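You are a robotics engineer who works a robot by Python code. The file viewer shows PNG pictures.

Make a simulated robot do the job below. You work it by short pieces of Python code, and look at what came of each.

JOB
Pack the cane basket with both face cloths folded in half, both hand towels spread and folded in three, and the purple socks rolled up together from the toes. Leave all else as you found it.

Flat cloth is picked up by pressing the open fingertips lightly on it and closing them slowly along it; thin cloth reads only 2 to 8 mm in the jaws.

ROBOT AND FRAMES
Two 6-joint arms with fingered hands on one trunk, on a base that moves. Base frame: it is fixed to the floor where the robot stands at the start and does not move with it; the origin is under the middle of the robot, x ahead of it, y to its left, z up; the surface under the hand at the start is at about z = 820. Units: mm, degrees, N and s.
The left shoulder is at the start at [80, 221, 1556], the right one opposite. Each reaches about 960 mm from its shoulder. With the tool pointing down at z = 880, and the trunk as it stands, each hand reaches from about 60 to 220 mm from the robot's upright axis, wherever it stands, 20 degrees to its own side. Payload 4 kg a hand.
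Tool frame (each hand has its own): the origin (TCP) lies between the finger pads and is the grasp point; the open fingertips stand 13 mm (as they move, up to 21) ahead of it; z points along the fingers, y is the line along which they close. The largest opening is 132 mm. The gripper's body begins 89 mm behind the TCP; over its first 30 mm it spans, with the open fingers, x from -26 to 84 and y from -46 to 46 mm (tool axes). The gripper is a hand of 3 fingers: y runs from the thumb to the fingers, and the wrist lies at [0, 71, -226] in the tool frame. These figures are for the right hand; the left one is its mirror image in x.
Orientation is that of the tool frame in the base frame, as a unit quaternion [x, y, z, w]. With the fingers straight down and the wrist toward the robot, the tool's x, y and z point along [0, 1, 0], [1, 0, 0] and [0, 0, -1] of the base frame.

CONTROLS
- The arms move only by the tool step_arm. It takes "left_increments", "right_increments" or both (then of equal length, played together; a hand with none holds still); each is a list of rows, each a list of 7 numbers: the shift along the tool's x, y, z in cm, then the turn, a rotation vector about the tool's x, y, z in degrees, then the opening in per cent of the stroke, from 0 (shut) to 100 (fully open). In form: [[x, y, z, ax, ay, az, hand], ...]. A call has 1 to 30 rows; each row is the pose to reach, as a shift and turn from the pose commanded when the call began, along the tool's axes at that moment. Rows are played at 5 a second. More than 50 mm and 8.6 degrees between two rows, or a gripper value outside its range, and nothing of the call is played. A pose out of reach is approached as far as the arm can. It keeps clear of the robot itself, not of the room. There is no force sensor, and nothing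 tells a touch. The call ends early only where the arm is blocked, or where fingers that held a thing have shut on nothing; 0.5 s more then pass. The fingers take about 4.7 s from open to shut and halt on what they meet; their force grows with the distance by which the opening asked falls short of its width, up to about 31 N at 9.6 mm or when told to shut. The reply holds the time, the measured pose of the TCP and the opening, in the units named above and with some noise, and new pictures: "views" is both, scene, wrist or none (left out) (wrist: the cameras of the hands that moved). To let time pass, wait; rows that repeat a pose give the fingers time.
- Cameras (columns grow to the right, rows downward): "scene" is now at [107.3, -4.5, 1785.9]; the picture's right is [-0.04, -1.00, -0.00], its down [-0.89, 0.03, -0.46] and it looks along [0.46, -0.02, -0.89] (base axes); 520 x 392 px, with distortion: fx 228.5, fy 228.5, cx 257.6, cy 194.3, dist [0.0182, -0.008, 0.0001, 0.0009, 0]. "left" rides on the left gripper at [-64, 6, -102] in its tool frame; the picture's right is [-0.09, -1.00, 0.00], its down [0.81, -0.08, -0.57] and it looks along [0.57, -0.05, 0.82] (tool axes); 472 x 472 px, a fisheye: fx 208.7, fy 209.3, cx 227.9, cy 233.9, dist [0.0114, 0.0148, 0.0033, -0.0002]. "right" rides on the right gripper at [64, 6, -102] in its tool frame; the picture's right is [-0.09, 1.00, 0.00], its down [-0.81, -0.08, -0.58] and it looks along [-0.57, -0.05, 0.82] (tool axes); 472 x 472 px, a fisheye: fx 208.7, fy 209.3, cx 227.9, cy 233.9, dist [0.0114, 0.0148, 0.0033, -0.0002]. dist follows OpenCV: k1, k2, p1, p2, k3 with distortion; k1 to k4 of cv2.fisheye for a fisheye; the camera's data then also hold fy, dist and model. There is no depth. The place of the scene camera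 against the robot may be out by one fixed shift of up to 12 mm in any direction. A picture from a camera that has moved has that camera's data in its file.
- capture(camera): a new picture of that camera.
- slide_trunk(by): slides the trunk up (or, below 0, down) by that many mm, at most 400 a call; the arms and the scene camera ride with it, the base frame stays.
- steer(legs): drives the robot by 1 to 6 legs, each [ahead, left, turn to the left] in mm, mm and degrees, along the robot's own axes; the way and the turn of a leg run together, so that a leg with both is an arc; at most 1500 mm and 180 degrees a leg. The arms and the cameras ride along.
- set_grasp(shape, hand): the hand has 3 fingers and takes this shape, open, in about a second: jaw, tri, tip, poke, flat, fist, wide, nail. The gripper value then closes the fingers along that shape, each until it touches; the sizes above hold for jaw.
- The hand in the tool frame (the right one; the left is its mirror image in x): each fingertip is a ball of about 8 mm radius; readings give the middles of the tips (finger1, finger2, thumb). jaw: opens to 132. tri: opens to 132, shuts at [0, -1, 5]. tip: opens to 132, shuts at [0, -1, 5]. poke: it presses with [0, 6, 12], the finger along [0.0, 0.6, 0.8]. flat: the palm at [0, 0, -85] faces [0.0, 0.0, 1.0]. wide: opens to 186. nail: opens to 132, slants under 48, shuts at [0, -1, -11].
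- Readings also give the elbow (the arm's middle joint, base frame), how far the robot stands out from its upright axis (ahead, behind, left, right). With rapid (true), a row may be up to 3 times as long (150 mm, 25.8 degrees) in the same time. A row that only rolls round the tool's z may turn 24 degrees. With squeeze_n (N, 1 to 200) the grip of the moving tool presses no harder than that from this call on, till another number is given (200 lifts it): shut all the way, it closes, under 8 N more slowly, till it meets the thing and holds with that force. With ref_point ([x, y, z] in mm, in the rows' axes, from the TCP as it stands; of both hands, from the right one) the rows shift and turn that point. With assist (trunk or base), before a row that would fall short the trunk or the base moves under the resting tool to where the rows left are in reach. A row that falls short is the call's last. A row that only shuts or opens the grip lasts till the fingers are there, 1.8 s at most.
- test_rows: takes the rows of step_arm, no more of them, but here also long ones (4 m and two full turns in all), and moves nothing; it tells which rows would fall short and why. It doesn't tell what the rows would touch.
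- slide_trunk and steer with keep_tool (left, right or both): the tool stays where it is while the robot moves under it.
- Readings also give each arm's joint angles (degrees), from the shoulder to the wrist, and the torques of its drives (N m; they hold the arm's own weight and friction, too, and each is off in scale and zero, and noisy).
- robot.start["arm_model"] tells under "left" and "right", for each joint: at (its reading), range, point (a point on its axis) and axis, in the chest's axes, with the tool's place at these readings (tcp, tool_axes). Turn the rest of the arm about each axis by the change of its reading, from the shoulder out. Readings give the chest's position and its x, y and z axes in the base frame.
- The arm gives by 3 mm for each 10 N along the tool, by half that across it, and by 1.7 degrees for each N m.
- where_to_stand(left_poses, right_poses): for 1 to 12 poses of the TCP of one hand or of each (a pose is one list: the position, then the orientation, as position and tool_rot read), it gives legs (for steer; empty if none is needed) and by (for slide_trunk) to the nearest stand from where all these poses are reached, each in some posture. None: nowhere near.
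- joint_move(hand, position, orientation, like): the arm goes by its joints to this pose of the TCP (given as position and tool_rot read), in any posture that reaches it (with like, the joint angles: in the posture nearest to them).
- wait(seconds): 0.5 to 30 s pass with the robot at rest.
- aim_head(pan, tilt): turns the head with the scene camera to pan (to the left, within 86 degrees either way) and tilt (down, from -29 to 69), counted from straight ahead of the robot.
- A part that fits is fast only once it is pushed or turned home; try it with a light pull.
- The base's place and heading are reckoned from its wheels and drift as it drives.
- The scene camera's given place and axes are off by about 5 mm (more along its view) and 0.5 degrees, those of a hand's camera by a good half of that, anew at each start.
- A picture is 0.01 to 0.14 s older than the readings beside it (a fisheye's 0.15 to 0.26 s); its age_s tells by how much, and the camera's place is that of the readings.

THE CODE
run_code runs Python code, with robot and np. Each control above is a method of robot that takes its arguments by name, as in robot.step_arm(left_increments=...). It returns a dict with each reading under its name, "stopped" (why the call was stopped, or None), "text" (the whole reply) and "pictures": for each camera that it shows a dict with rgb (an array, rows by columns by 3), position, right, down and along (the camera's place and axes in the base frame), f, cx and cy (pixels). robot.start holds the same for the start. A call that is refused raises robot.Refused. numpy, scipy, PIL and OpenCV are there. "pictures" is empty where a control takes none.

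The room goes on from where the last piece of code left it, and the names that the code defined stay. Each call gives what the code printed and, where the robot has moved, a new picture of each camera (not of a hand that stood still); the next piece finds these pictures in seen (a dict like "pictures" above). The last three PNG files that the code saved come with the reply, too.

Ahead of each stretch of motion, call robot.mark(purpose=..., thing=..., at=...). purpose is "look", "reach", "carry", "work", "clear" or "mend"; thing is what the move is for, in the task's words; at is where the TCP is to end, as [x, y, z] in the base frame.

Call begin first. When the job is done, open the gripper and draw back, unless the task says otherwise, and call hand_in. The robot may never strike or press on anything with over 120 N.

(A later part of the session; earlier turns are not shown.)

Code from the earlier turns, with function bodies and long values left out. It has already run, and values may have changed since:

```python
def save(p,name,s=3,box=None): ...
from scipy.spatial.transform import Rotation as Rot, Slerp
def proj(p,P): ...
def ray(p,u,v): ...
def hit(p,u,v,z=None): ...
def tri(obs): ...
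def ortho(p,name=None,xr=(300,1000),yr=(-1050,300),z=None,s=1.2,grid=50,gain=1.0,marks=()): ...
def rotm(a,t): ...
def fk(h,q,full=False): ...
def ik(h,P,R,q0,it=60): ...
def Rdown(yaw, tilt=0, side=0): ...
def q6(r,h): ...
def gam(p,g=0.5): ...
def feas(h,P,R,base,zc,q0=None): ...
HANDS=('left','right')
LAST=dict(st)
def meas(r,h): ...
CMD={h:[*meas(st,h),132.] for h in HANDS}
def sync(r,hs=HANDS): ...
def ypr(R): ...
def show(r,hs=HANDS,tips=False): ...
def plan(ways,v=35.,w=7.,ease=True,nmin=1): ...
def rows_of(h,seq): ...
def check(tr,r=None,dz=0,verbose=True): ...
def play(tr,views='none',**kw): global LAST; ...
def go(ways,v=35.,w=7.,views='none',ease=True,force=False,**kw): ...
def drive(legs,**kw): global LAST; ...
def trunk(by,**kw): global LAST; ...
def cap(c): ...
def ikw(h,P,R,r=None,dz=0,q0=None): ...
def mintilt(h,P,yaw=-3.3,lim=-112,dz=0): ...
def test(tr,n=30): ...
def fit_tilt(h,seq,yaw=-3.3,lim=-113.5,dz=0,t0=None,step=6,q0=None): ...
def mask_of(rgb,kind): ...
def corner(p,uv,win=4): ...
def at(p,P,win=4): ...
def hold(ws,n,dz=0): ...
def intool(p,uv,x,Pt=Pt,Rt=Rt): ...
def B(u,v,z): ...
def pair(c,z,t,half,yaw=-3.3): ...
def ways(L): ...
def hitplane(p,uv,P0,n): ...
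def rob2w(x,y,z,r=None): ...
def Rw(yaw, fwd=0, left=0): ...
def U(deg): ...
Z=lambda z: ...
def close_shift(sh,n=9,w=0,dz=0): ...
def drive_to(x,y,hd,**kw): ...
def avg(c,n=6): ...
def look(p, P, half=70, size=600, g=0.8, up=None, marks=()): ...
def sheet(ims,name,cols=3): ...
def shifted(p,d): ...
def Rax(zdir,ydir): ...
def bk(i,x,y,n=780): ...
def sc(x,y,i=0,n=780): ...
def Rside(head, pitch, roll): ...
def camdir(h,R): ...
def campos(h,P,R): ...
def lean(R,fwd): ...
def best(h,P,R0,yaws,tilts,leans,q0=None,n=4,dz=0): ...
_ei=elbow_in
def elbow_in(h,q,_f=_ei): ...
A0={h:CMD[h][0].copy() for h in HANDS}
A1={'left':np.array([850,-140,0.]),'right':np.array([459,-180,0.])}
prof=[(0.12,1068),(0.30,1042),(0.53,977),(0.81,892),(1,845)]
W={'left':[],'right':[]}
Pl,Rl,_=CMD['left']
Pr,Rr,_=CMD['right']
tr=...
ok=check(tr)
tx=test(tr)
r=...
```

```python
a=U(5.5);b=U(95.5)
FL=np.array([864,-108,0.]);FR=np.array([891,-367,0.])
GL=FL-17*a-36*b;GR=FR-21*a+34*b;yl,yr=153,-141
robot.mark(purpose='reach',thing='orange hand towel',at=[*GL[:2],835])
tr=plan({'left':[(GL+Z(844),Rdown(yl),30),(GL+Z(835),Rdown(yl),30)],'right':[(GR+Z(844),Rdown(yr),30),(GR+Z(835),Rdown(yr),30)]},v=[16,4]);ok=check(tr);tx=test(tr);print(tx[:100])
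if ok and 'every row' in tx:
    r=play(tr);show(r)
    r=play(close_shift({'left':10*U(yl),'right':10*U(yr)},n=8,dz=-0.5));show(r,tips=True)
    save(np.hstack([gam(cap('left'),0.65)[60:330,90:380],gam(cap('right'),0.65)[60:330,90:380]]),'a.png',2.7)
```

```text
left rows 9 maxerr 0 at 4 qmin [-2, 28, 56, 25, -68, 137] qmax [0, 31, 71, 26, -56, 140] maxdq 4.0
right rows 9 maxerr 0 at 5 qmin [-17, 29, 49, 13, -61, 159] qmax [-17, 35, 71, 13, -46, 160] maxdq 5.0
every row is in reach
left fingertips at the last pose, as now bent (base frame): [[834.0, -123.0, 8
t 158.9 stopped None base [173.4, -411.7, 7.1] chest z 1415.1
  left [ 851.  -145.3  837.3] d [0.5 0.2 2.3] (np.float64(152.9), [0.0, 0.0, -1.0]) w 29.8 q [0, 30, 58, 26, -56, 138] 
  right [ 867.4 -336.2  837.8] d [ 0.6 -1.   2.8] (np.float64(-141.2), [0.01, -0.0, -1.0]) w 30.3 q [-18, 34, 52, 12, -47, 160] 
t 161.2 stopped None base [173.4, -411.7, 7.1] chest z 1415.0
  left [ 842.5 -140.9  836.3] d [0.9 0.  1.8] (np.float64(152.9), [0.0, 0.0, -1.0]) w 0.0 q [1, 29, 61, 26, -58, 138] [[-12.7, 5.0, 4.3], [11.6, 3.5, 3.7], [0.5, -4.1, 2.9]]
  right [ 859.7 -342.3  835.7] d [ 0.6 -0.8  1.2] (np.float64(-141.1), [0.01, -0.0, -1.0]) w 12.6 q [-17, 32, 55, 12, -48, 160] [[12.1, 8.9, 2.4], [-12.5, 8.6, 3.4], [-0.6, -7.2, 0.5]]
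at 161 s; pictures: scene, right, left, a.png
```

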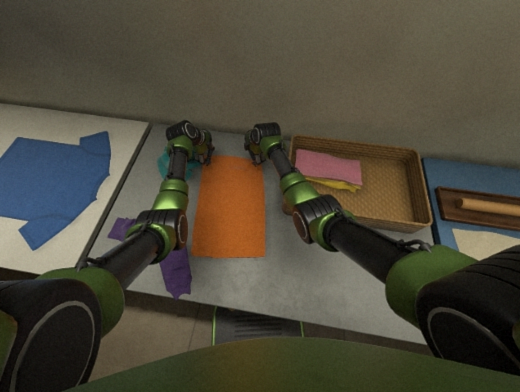

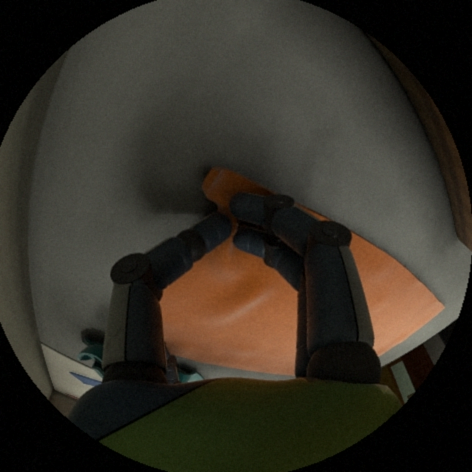

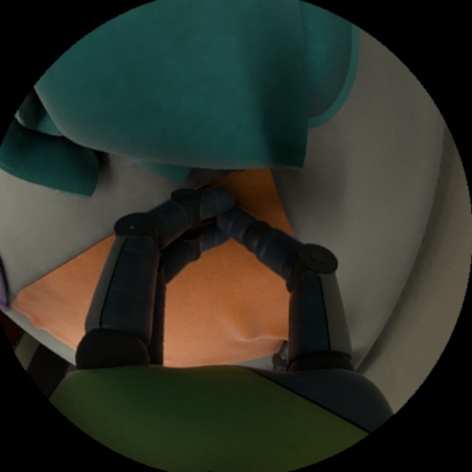

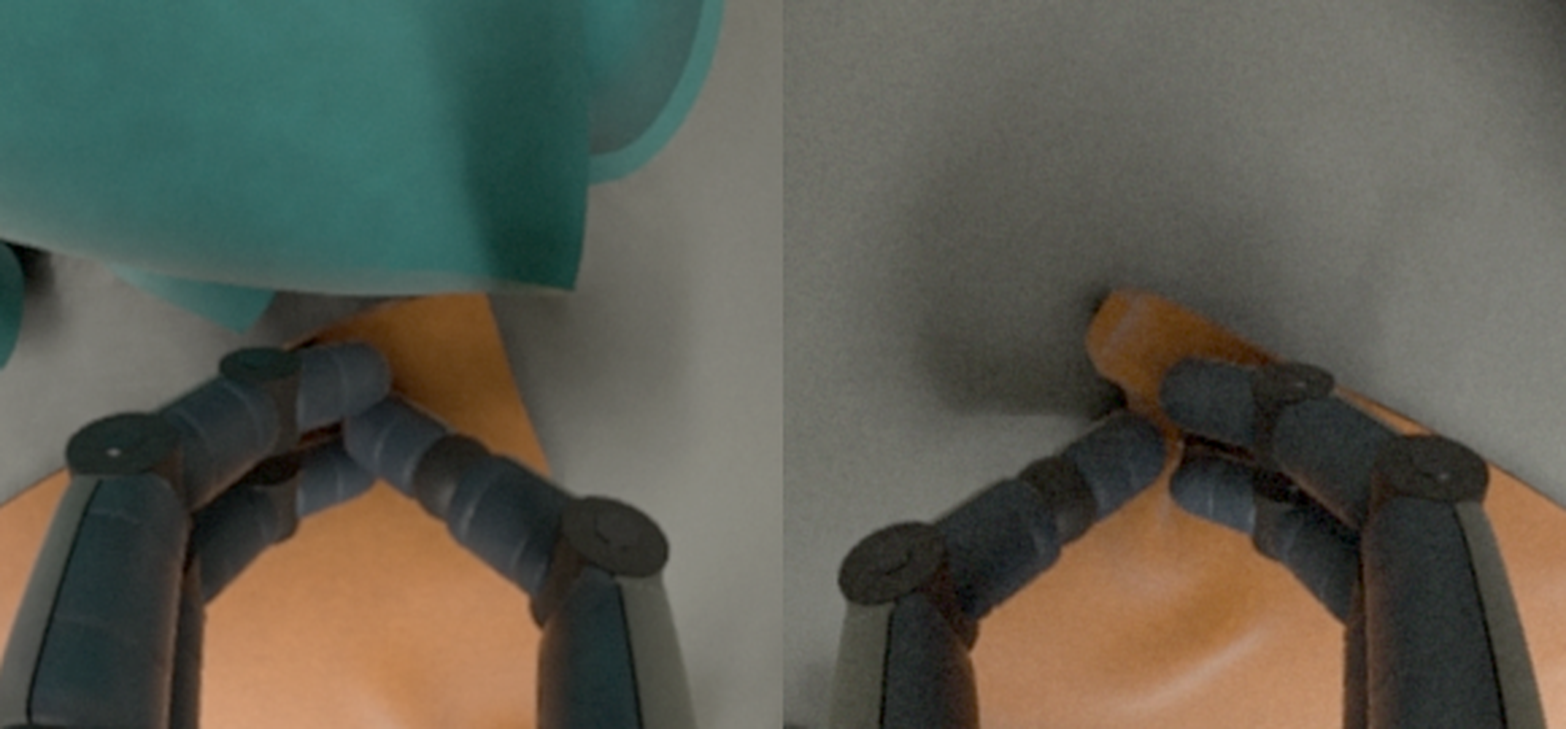

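```python
PK=avg('left',2);PS=avg('scene',3)
ortho(PK,'b.png',xr=(760,920),yr=(-260,-60),z=825,s=4,gain=1.8,grid=20);ortho(PS,'a.png',xr=(350,950),yr=(-550,0),z=825,s=1.5,gain=1.3)
```

```text
at 161 s; pictures: b.png, a.png
```

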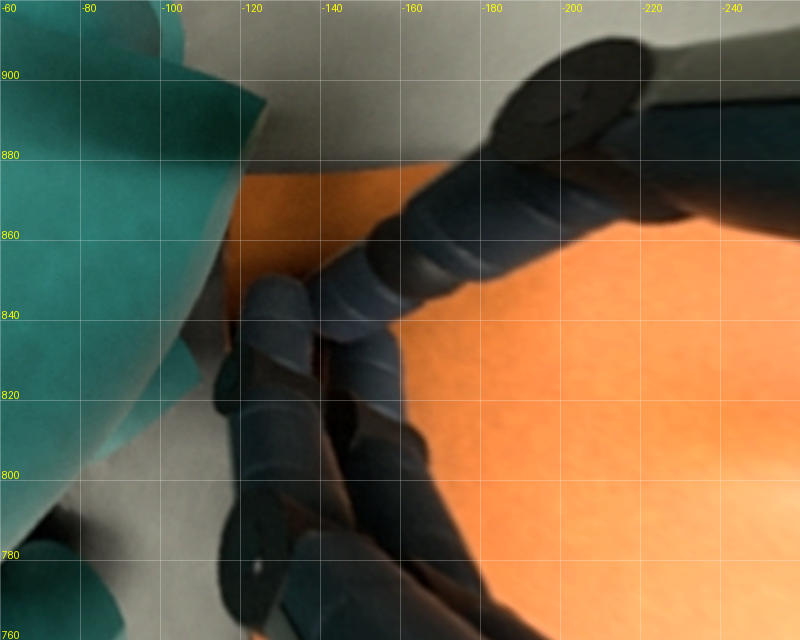

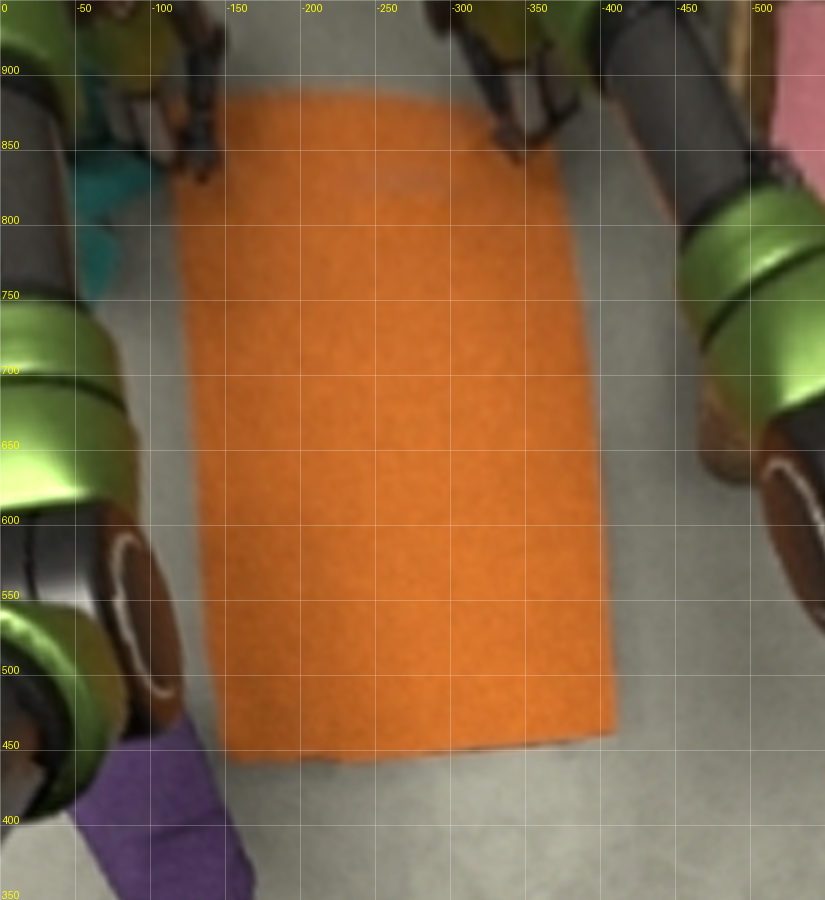

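```python
robot.mark(purpose='mend',thing='orange hand towel',at=[840,-150,835])
GL=np.array([840,-150,0.]);Rg=Rdown(153,-1.3);P=CMD['left'][0]
r=go({'left':[(P+Z(11),None,0),(GL+Z(846),Rg,42),(GL+Z(834.8),Rg,42)]},v=[8,8,4]);show(r,['left'],tips=True)
r=play(close_shift({'left':6*U(153)},n=10,dz=-0.7));show(r,['left'],tips=True)
save(gam(cap('left'),0.65)[60:330,90:380],'a.png',2.7);ortho(avg('scene',3),'b.png',xr=(350,950),yr=(-550,0),z=825,s=1.5,gain=1.3)
```

```text
t 164.4 stopped None base [173.4, -411.7, 7.1] chest z 1415.0
  left [ 840.6 -149.9  837.2] d [0.6 0.1 2.4] (np.float64(153.0), [-0.02, 0.01, -1.0]) w 42.0 q [0, 29, 61, 24, -58, 139] [[-12.4, 29.5, 5.0], [12.2, 28.9, 5.3], [-0.2, -30.2, 3.7]]
t 167.3 stopped None base [173.4, -411.7, 7.1] chest z 1415.0
  left [ 834.7 -147.6  834.9] d [ 0.  -0.3  0.8] (np.float64(153.0), [-0.02, 0.01, -1.0]) w 10.8 q [0, 28, 62, 24, -59, 139] [[-11.7, 7.4, 3.7], [11.5, 7.9, 3.0], [0.0, -6.8, 0.5]]
at 167 s; pictures: scene, left, a.png, b.png
```

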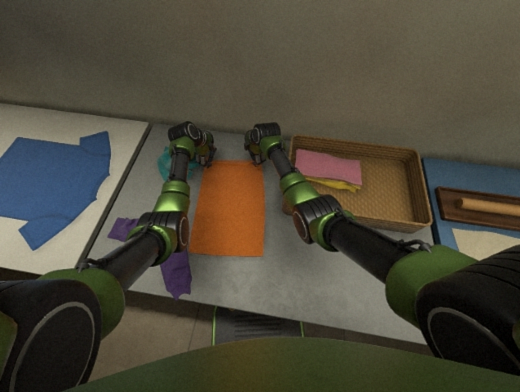

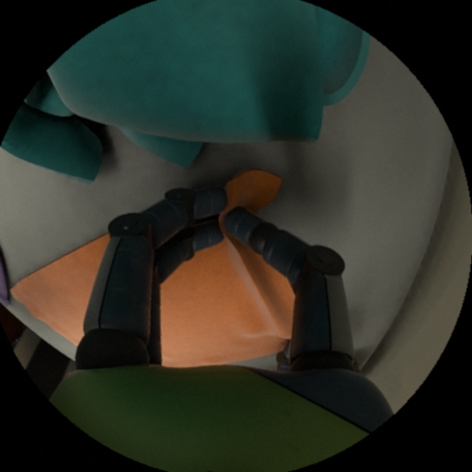

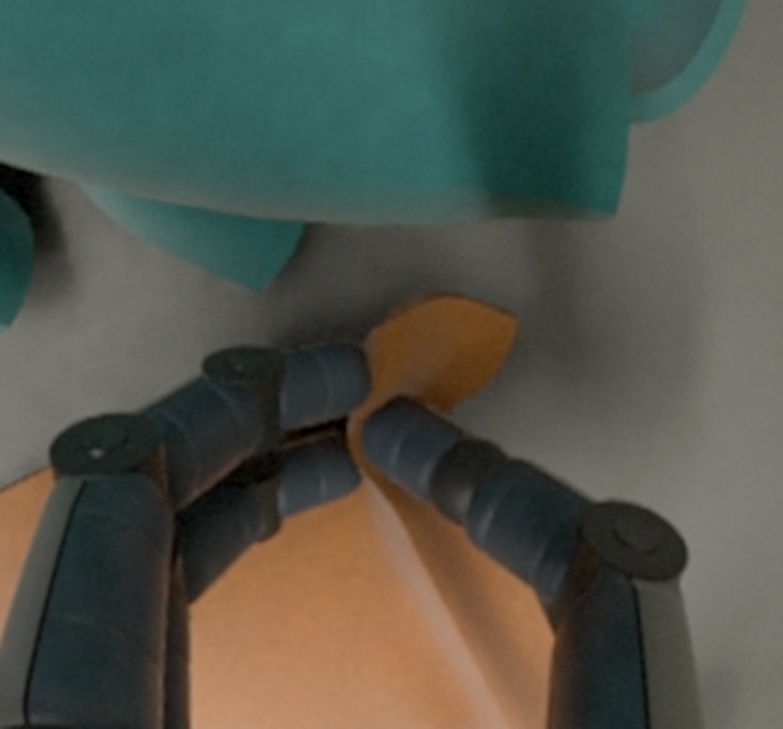

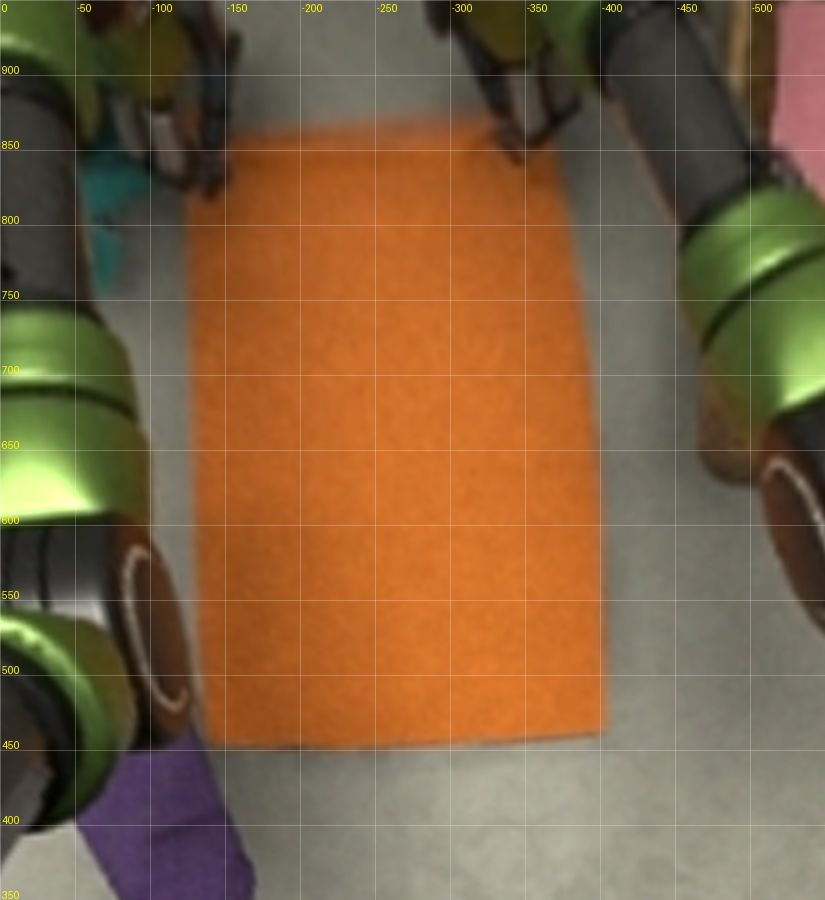

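```python
def fold_ways(S,E,H,R0,R1,fr=((0.03,0.35),(0.2,0.82),(0.5,1.0),(0.8,0.72),(0.96,0.28),(1,0))):
    sl=Slerp([0,1],Rot.from_matrix([R0,R1]))
    return [(S+(E-S)*f+Z(H*g),sl(f).as_matrix()) for f,g in fr]
EL=np.array([655,-159,847.]);ER=np.array([648,-358,847.])
W={'left':fold_ways(CMD['left'][0],EL,72,CMD['left'][1],lean(Rdown(150),18)),'right':fold_ways(CMD['right'][0],ER,76,CMD['right'][1],lean(Rdown(-132),18))}
tr=plan(W,v=[14,20,22,22,18,12]);ok=check(tr);tx=test(tr);print(tx[:200])
if ok and 'every row' in tx:
    robot.mark(purpose='work',thing='orange hand towel',at=EL.tolist())
    r=play(tr);show(r)
    save(np.hstack([gam(cap('left'),0.65),gam(cap('right'),0.65)]),'a.png',1.6);ortho(avg('scene',3),'b.png',xr=(350,950),yr=(-550,0),z=828,s=1.5,gain=1.3)
```

```text
left rows 17 maxerr 0 at 1 qmin [0, -11, 62, 23, -69, 125] qmax [4, 28, 111, 36, -52, 143] maxdq 6.0
right rows 17 maxerr 0 at 14 qmin [-32, -8, 54, -3, -63, 160] qmax [-17, 33, 108, 13, -44, 168] maxdq 7.0
every row is in reach
left fingertips at the last pose, as now bent (base frame): [[656.0, -145.0, 844.0], [644.0, -165.0, 840.0], [661.0, -162.0, 849.0]]
right fingertips at the last pose, as now ben
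t 171.3 stopped None base [173.4, -411.7, 7.1] chest z 1415.0
  left [ 654.1 -159.6  847.7] d [-0.9 -0.6  0.7] (np.float64(148.8), [0.3, -0.0, -0.95]) w 10.5 q [4, -12, 109, 36, -52, 125] 
  right [ 647.9 -358.9  847.8] d [-0.1 -0.9  0.8] (np.float64(-130.7), [0.31, -0.0, -0.95]) w 2.9 q [-33, -8, 106, -4, -45, 168]
at 171 s; pictures: scene, right, left, a.png, b.png
```

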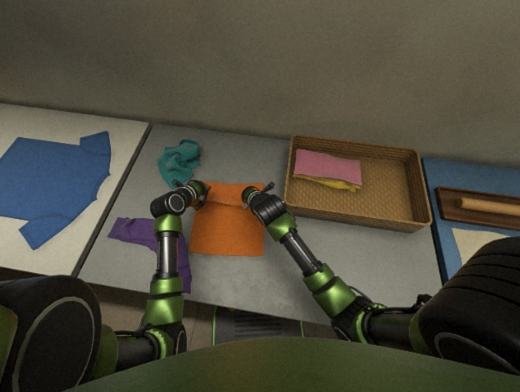

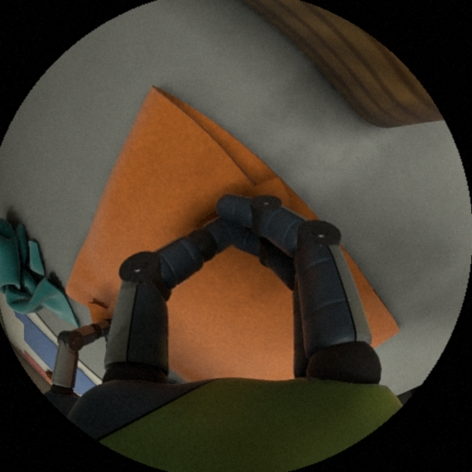

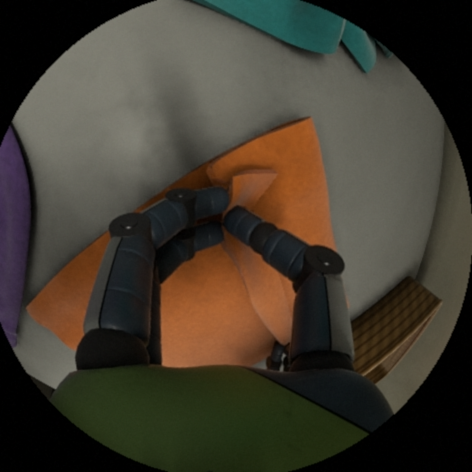

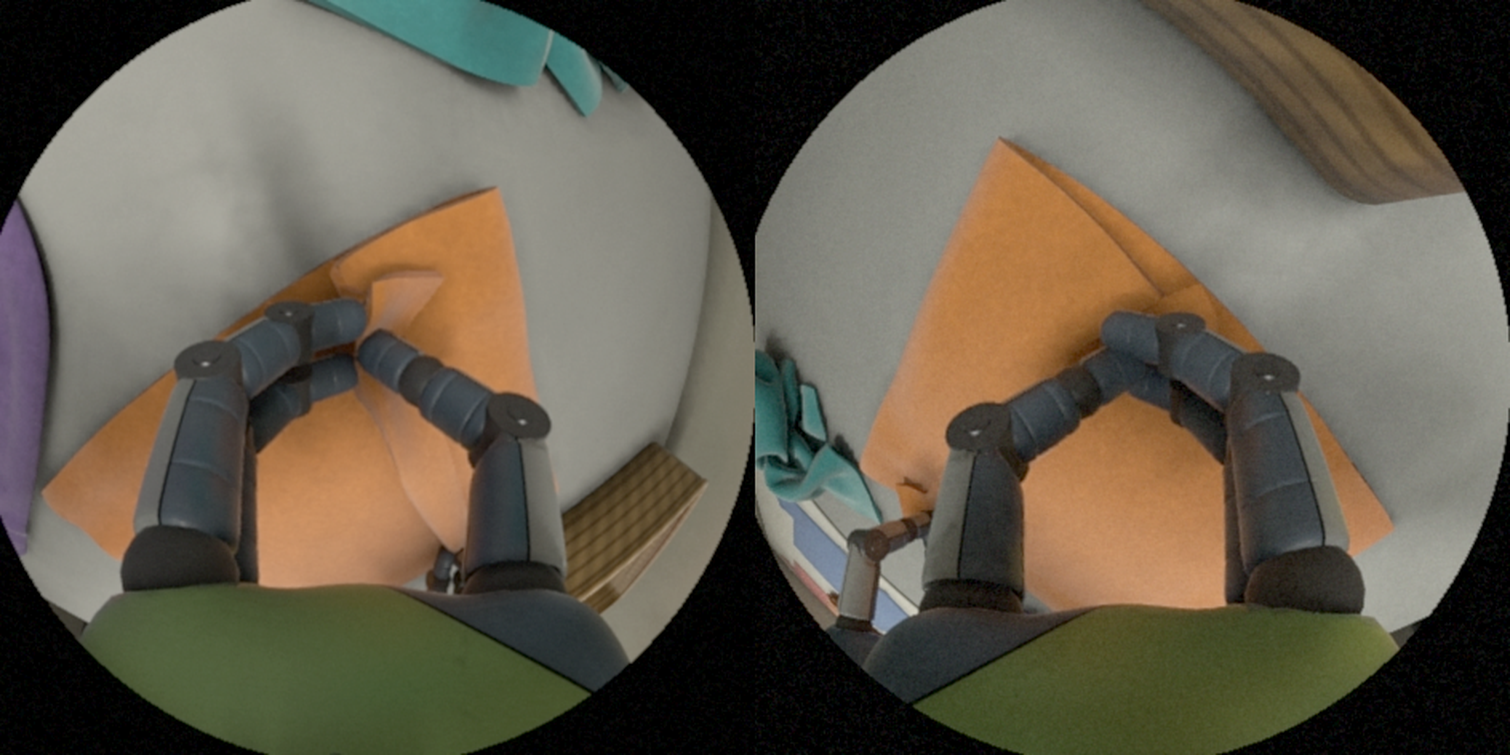

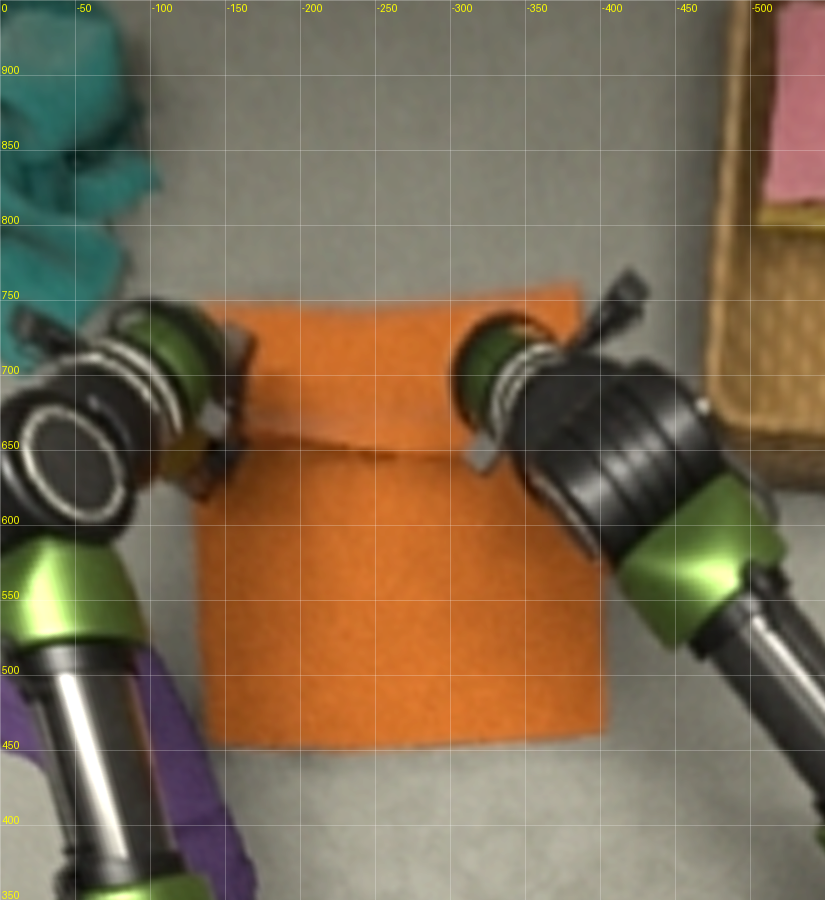

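```python
robot.mark(purpose='clear',thing='orange hand towel',at=[490,-175,905])
Pl,Rl,_=CMD['left'];Pr,Rr,_=CMD['right']
tr=plan({'left':[(Pl,Rl,10),(Pl+[-8,3,2],Rl,30),(Pl+[-35,3,12],Rl,34),(Pl+[-70,0,40],lean(Rdown(146),10),38),([505,-172,900],Rdown(138,2),40)],
         'right':[(Pr,Rr,8),(Pr+[-4,-2,4],Rr,26),(Pr+[-25,-2,20],Rr,32),(Pr+[-60,-5,42],lean(Rdown(-128),10),38),([510,-370,900],Rdown(-120,2),40)]},v=[8,6,12,20,28]);ok=check(tr);tx=test(tr);print(tx[:200])
if ok and 'every row' in tx:
    r=play(tr);show(r)
    PS=avg('scene',4);PR=avg('right',2);PK=avg('left',2)
    ortho(PS,'a.png',xr=(400,850),yr=(-480,-50),z=828,s=2,gain=1.3)
    ortho(PK,'b.png',xr=(400,800),yr=(-450,-50),z=826,s=2,gain=1.4);ortho(PR,'c.png',xr=(400,800),yr=(-450,-50),z=826,s=2,gain=1.4)
```

```text
left rows 15 maxerr 0 at 7 qmin [4, -22, 108, 33, -84, 124] qmax [9, -11, 130, 37, -52, 129] maxdq 7.0
right rows 15 maxerr 0 at 8 qmin [-36, -16, 105, -5, -69, 163] qmax [-32, -8, 126, 12, -44, 170] maxdq 6.0
every row is in reach
left fingertips at the last pose, as now bent (base frame): [[508.0, -158.0, 897.0], [492.0, -176.0, 897.0], [510.0, -176.0, 900.0]]
right fingertips at the last pose, as now ben
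t 175.7 stopped None base [173.4, -411.7, 7.1] chest z 1414.9
  left [ 504.9 -172.   900.5] d [-0.1 -0.   0.5] (np.float64(138.1), [0.02, -0.03, -1.0]) w 37.7 q [9, -22, 130, 35, -84, 126] 
  right [ 509.9 -371.5  899.7] d [-0.1 -1.5 -0.3] (np.float64(-120.1), [0.02, 0.03, -1.0]) w 39.9 q [-37, -17, 126, 11, -69, 164]
at 176 s; pictures: scene, right, left, a.png, b.png, c.png
```

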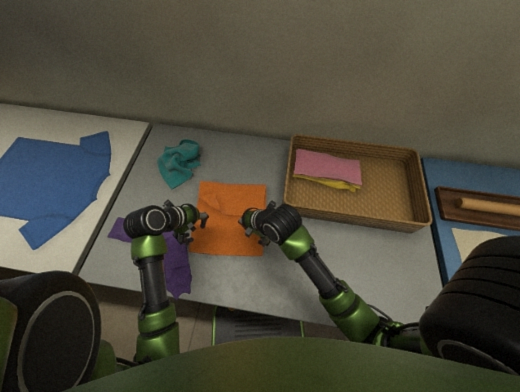

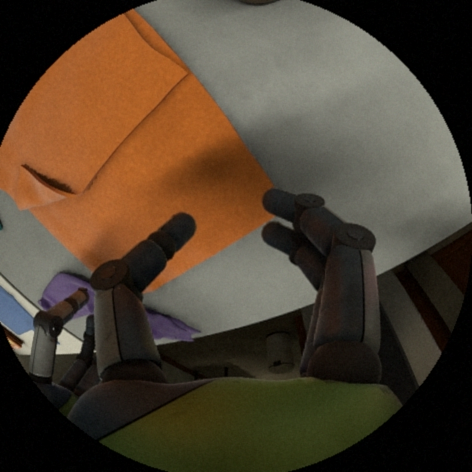

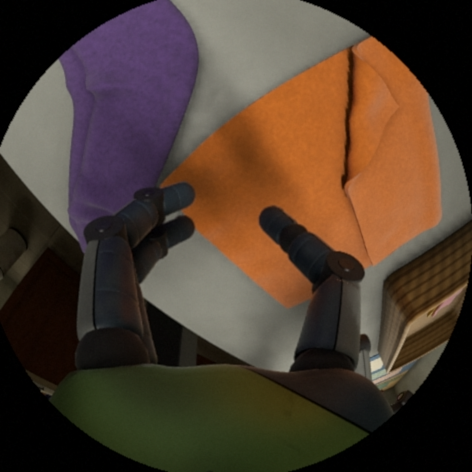

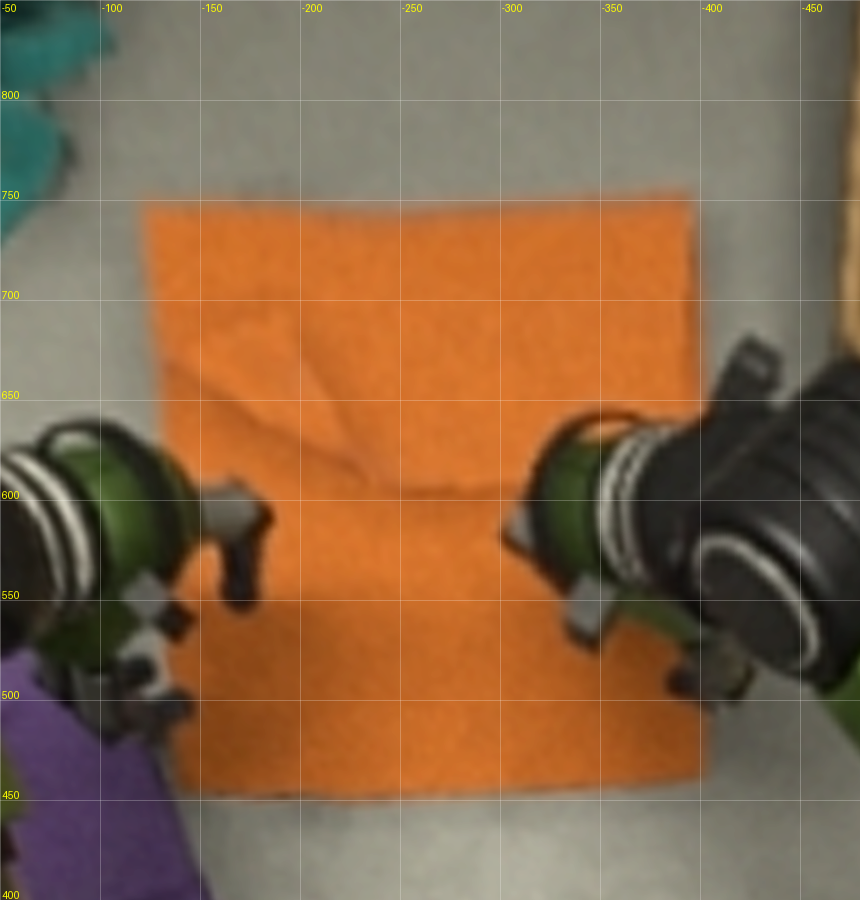

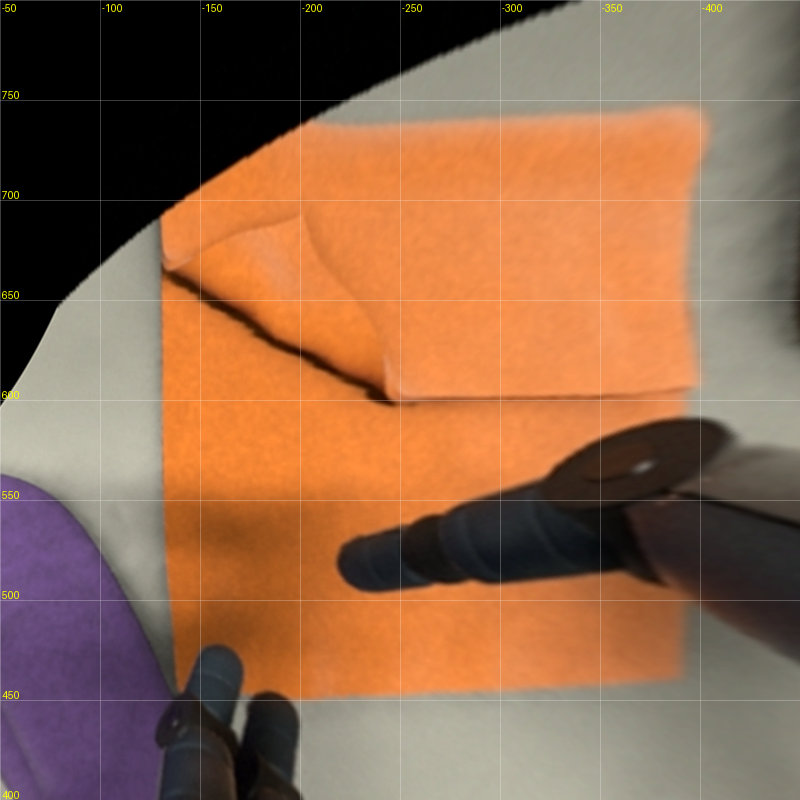

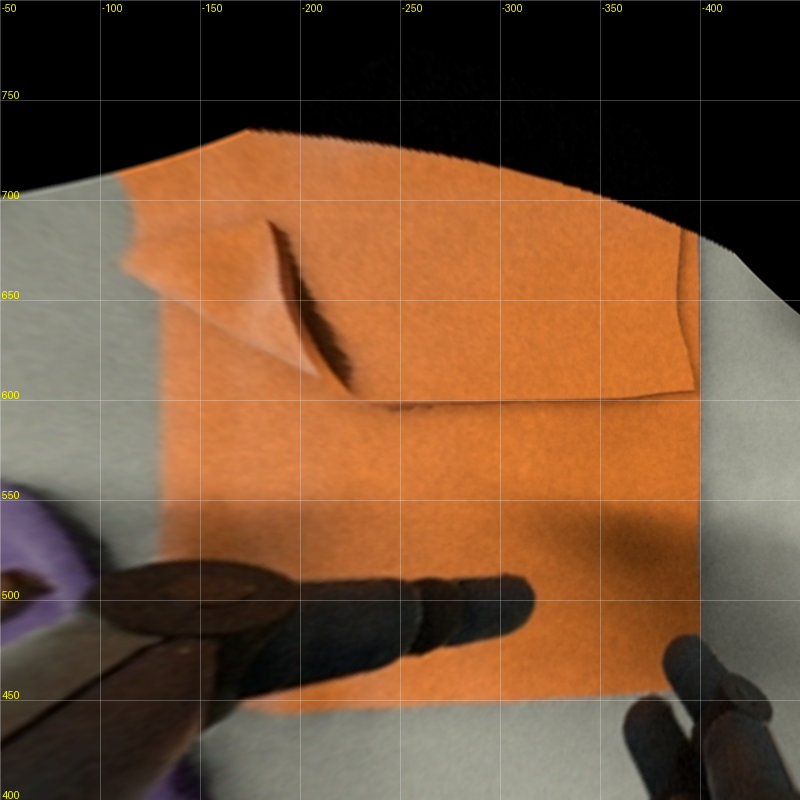

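```python
robot.mark(purpose='mend',thing='orange hand towel',at=[575,-140,880])
Rg=Rdown(148,-22);w=56;tip=np.array([0,-(w/2+9),4])
pts=[(650,-205,895),(700,-230,868),(700,-230,840),(660,-203,840),(620,-176,845),(590,-156,860),(570,-145,890)]
W={'left':[(np.array(p,float)-Rg@tip,Rg,w) for p in pts]}
tr=plan(W,v=[30,22,10,12,12,14,18]);ok=check(tr);tx=test(tr);print(tx[:200])
if ok and 'every row' in tx:
    r=play(tr);show(r,['left'])
    PS=avg('scene',4);PR=avg('right',2);PK=avg('left',2)
    ortho(PS,'a.png',xr=(400,850),yr=(-480,-50),z=828,s=1.6,gain=1.3)
    ortho(PK,'b.png',xr=(400,800),yr=(-450,-50),z=826,s=1.6,gain=1.4);ortho(PR,'c.png',xr=(400,800),yr=(-450,-50),z=826,s=1.6,gain=1.4)
```

```text
left rows 25 maxerr 0 at 14 qmin [-12, -18, 88, 8, -100, 131] qmax [6, 14, 128, 31, -85, 154] maxdq 7.0
every row is in reach
left fingertips at the last pose, as now bent (base frame): [[525.0, -102.0, 912.0], [513.0, -123.0, 913.0], [564.0, -141.0, 893.0]]
t 181.2 stopped None base [173.4, -411.7, 7.1] chest z 1414.9
  left [ 542.7 -127.7  907.2] d [ 0.5 -0.1 -0.4] (np.float64(147.9), [-0.32, 0.2, -0.93]) w 54.9 q [1, -5, 119, 12, -100, 144]
at 181 s; pictures: scene, left, a.png, b.png, c.png
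```

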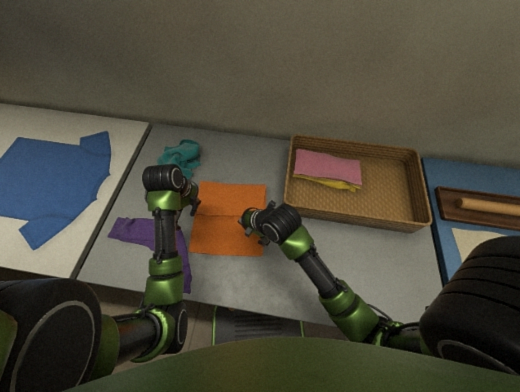

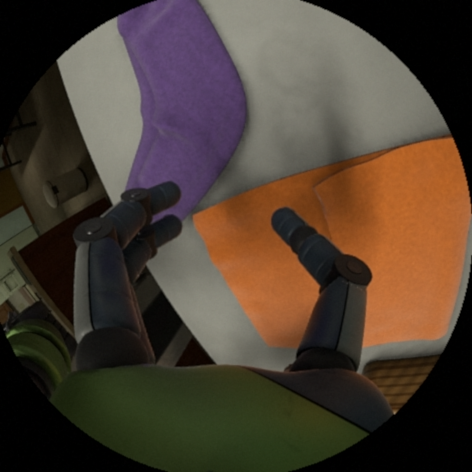

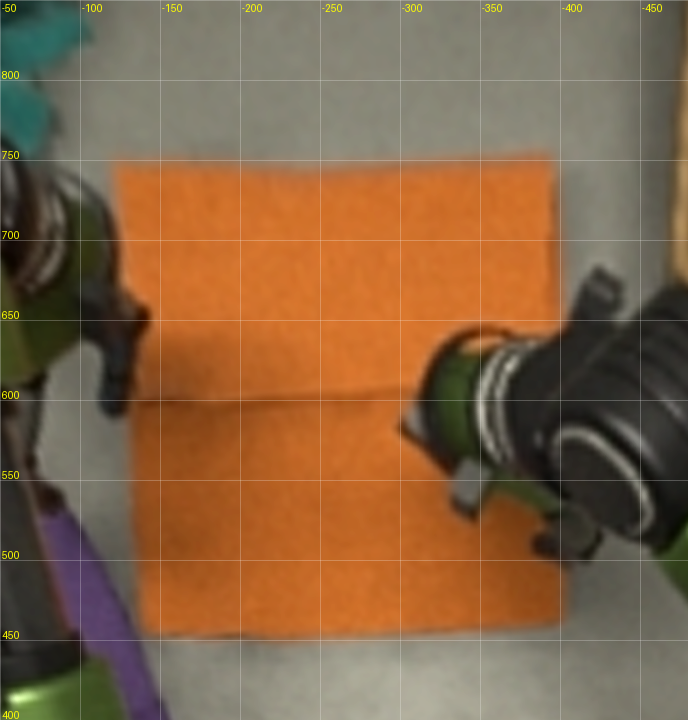

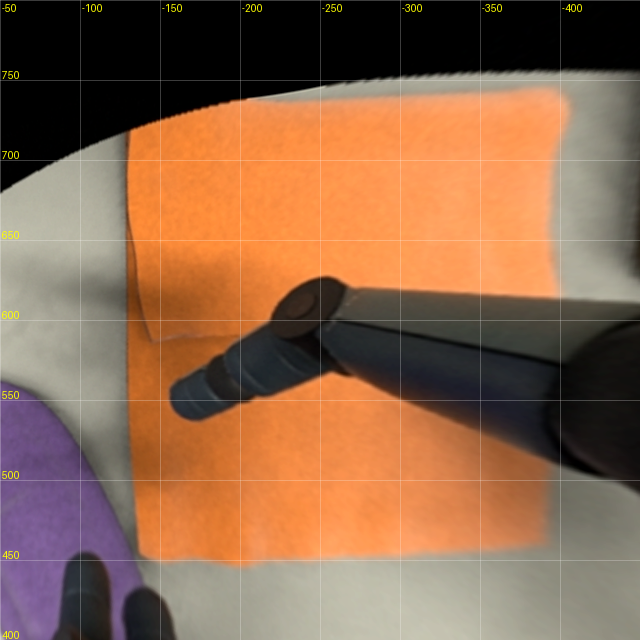

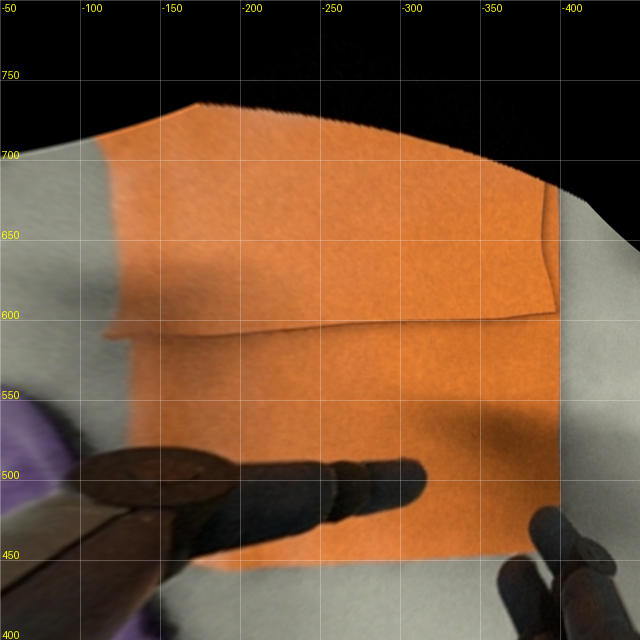

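```python
NL=np.array([451,-137,0.]);NR=np.array([456,-400,0.])
yl,yr=137,-122
GL=NL+47*U(-42);GR=NR+47*U(50)
robot.mark(purpose='reach',thing='orange hand towel',at=[*GL[:2],835])
tr=plan({'left':[(GL+Z(868),Rdown(yl,-1),40),(GL+Z(844),Rdown(yl,-1),40),(GL+Z(834.8),Rdown(yl,-1),40)],'right':[(GR+Z(868),Rdown(yr,-1),40),(GR+Z(844),Rdown(yr,-1),40),(GR+Z(834.8),Rdown(yr,-1),40)]},v=[22,14,4]);ok=check(tr);tx=test(tr);print(tx[:100])
if ok and 'every row' in tx:
    r=play(tr);show(r)
    r=play(close_shift({'left':-13*U(yl),'right':-13*U(yr)},n=10,dz=-0.7));show(r,tips=True)
    save(np.hstack([gam(cap('left'),0.65)[60:330,90:380],gam(cap('right'),0.65)[60:330,90:380]]),'a.png',2.7);ortho(avg('scene',3),'b.png',xr=(400,850),yr=(-480,-50),z=828,s=1.6,gain=1.3)
```

```text
left rows 10 maxerr 0 at 6 qmin [1, -25, 121, 13, -98, 119] qmax [9, -7, 127, 33, -77, 143] maxdq 7.0
right rows 10 maxerr 0 at 2 qmin [-42, -18, 117, 6, -69, 164] qmax [-37, -17, 126, 11, -60, 170] maxdq 2.0
every row is in reach
left fingertips at the last pose, as now bent (base frame): [[468.0, -135.0, 8
t 183.9 stopped None base [173.4, -411.7, 7.1] chest z 1415.0
  left [ 485.5 -168.3  837.2] d [-0.4  0.1  2.4] (np.float64(136.9), [-0.01, 0.01, -1.0]) w 39.3 q [9, -25, 122, 34, -77, 119] 
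  right [ 486.6 -364.8  836.8] d [ 0.4 -0.8  2. ] (np.float64(-122.0), [-0.01, -0.01, -1.0]) w 40.6 q [-42, -18, 117, 6, -61, 170] 
t 186.6 stopped None base [173.4, -411.7, 7.1] chest z 1415.1
  left [ 494.9 -177.1  837.9] d [-0.5  0.2  3.8] (np.float64(136.9), [-0.01, 0.01, -1.0]) w 0.0 q [6, -24, 122, 33, -76, 122] [[-12.2, 4.4, 5.9], [12.5, 3.8, 6.0], [-0.1, -4.2, 5.2]]
  right [ 492.6 -353.8  834.6] d [-0.5 -0.8  0.5] (np.float64(-122.0), [-0.01, -0.01, -1.0]) w 9.1 q [-43, -16, 115, 6, -61, 171] [[12.4, 5.1, 1.6], [-12.0, 3.4, 0.1], [-0.1, -4.1, -1.0]]
at 187 s; pictures: scene, right, left, a.png, b.png
```

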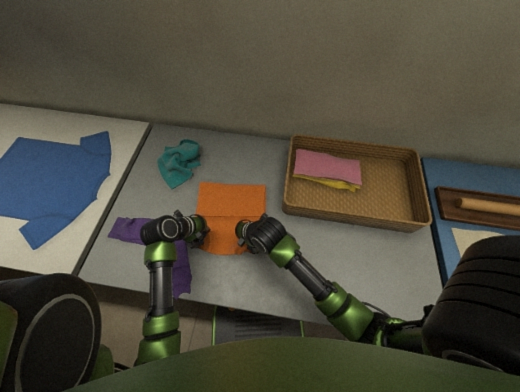

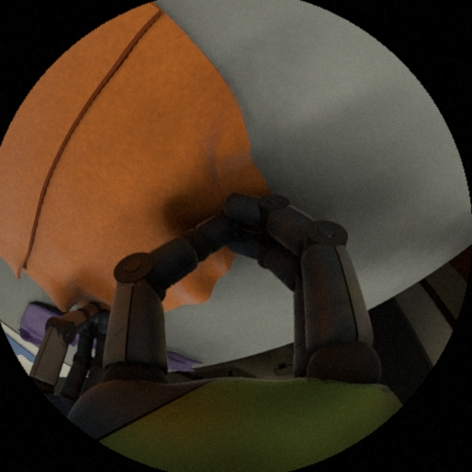

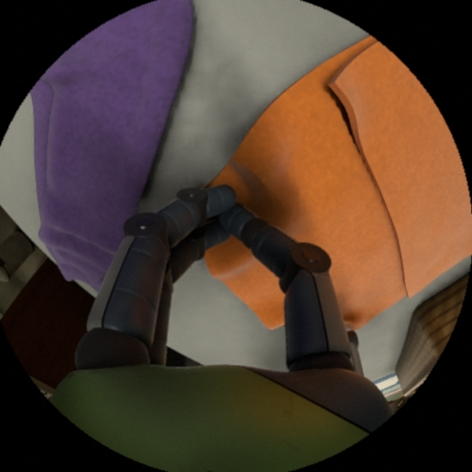

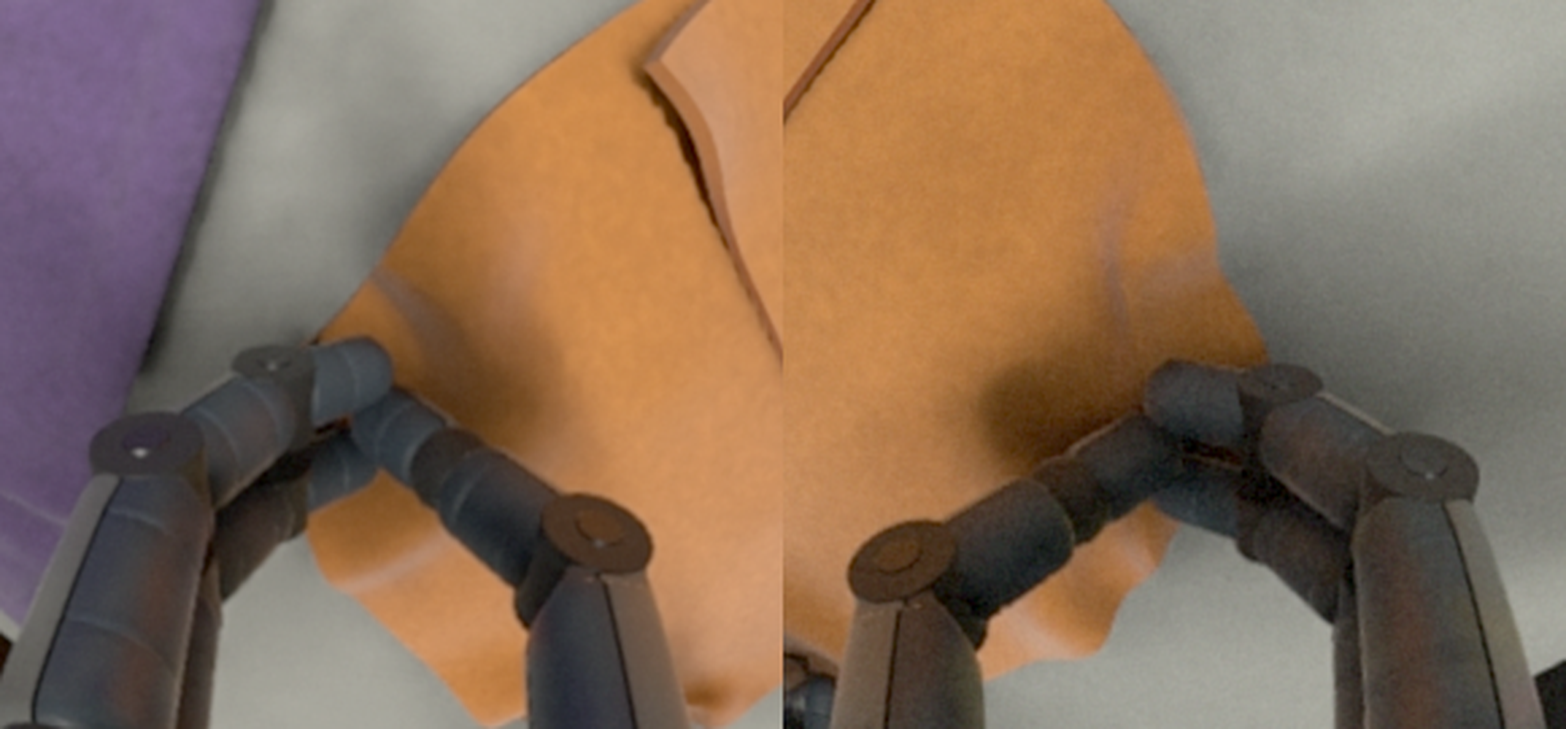

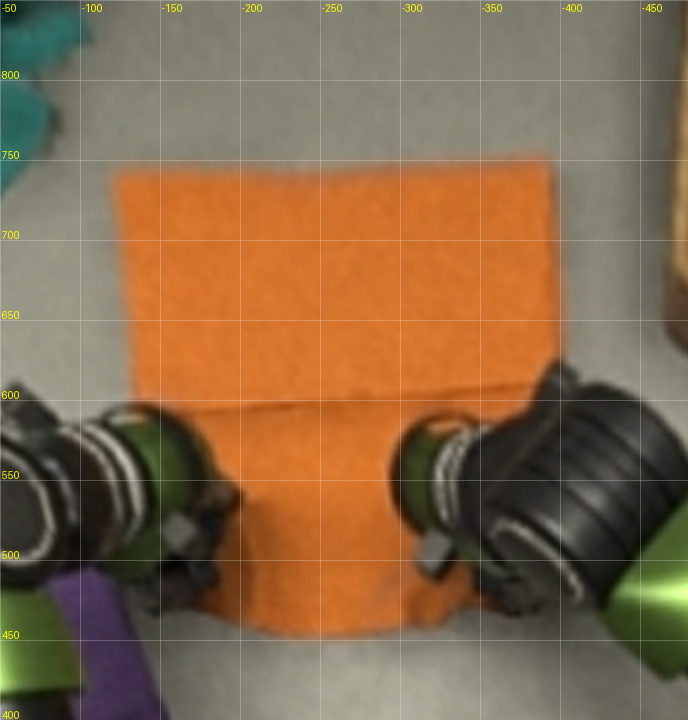

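```python
PK=avg('left',2);PR=avg('right',2);PS=avg('scene',4)
ortho(PK,'a.png',xr=(420,640),yr=(-330,-90),z=826,s=3.2,gain=1.6,grid=20,marks=[CMD['left'][0]])
ortho(PR,'b.png',xr=(420,640),yr=(-440,-200),z=826,s=3.2,gain=1.8,grid=20,marks=[CMD['right'][0]])
save(gam(PR,0.5)[150:290,160:320],'c.png',6)
show(LAST,tips=True)
```

```text
t 186.6 stopped None base [173.4, -411.7, 7.1] chest z 1415.1
  left [ 494.9 -177.1  837.9] d [-0.5  0.2  3.8] (np.float64(136.9), [-0.01, 0.01, -1.0]) w 0.0 q [6, -24, 122, 33, -76, 122] [[-12.2, 4.4, 5.9], [12.5, 3.8, 6.0], [-0.1, -4.2, 5.2]]
  right [ 492.6 -353.8  834.6] d [-0.5 -0.8  0.5] (np.float64(-122.0), [-0.01, -0.01, -1.0]) w 9.1 q [-43, -16, 115, 6, -61, 171] [[12.4, 5.1, 1.6], [-12.0, 3.4, 0.1], [-0.1, -4.1, -1.0]]
at 187 s; pictures: a.png, b.png, c.png
```

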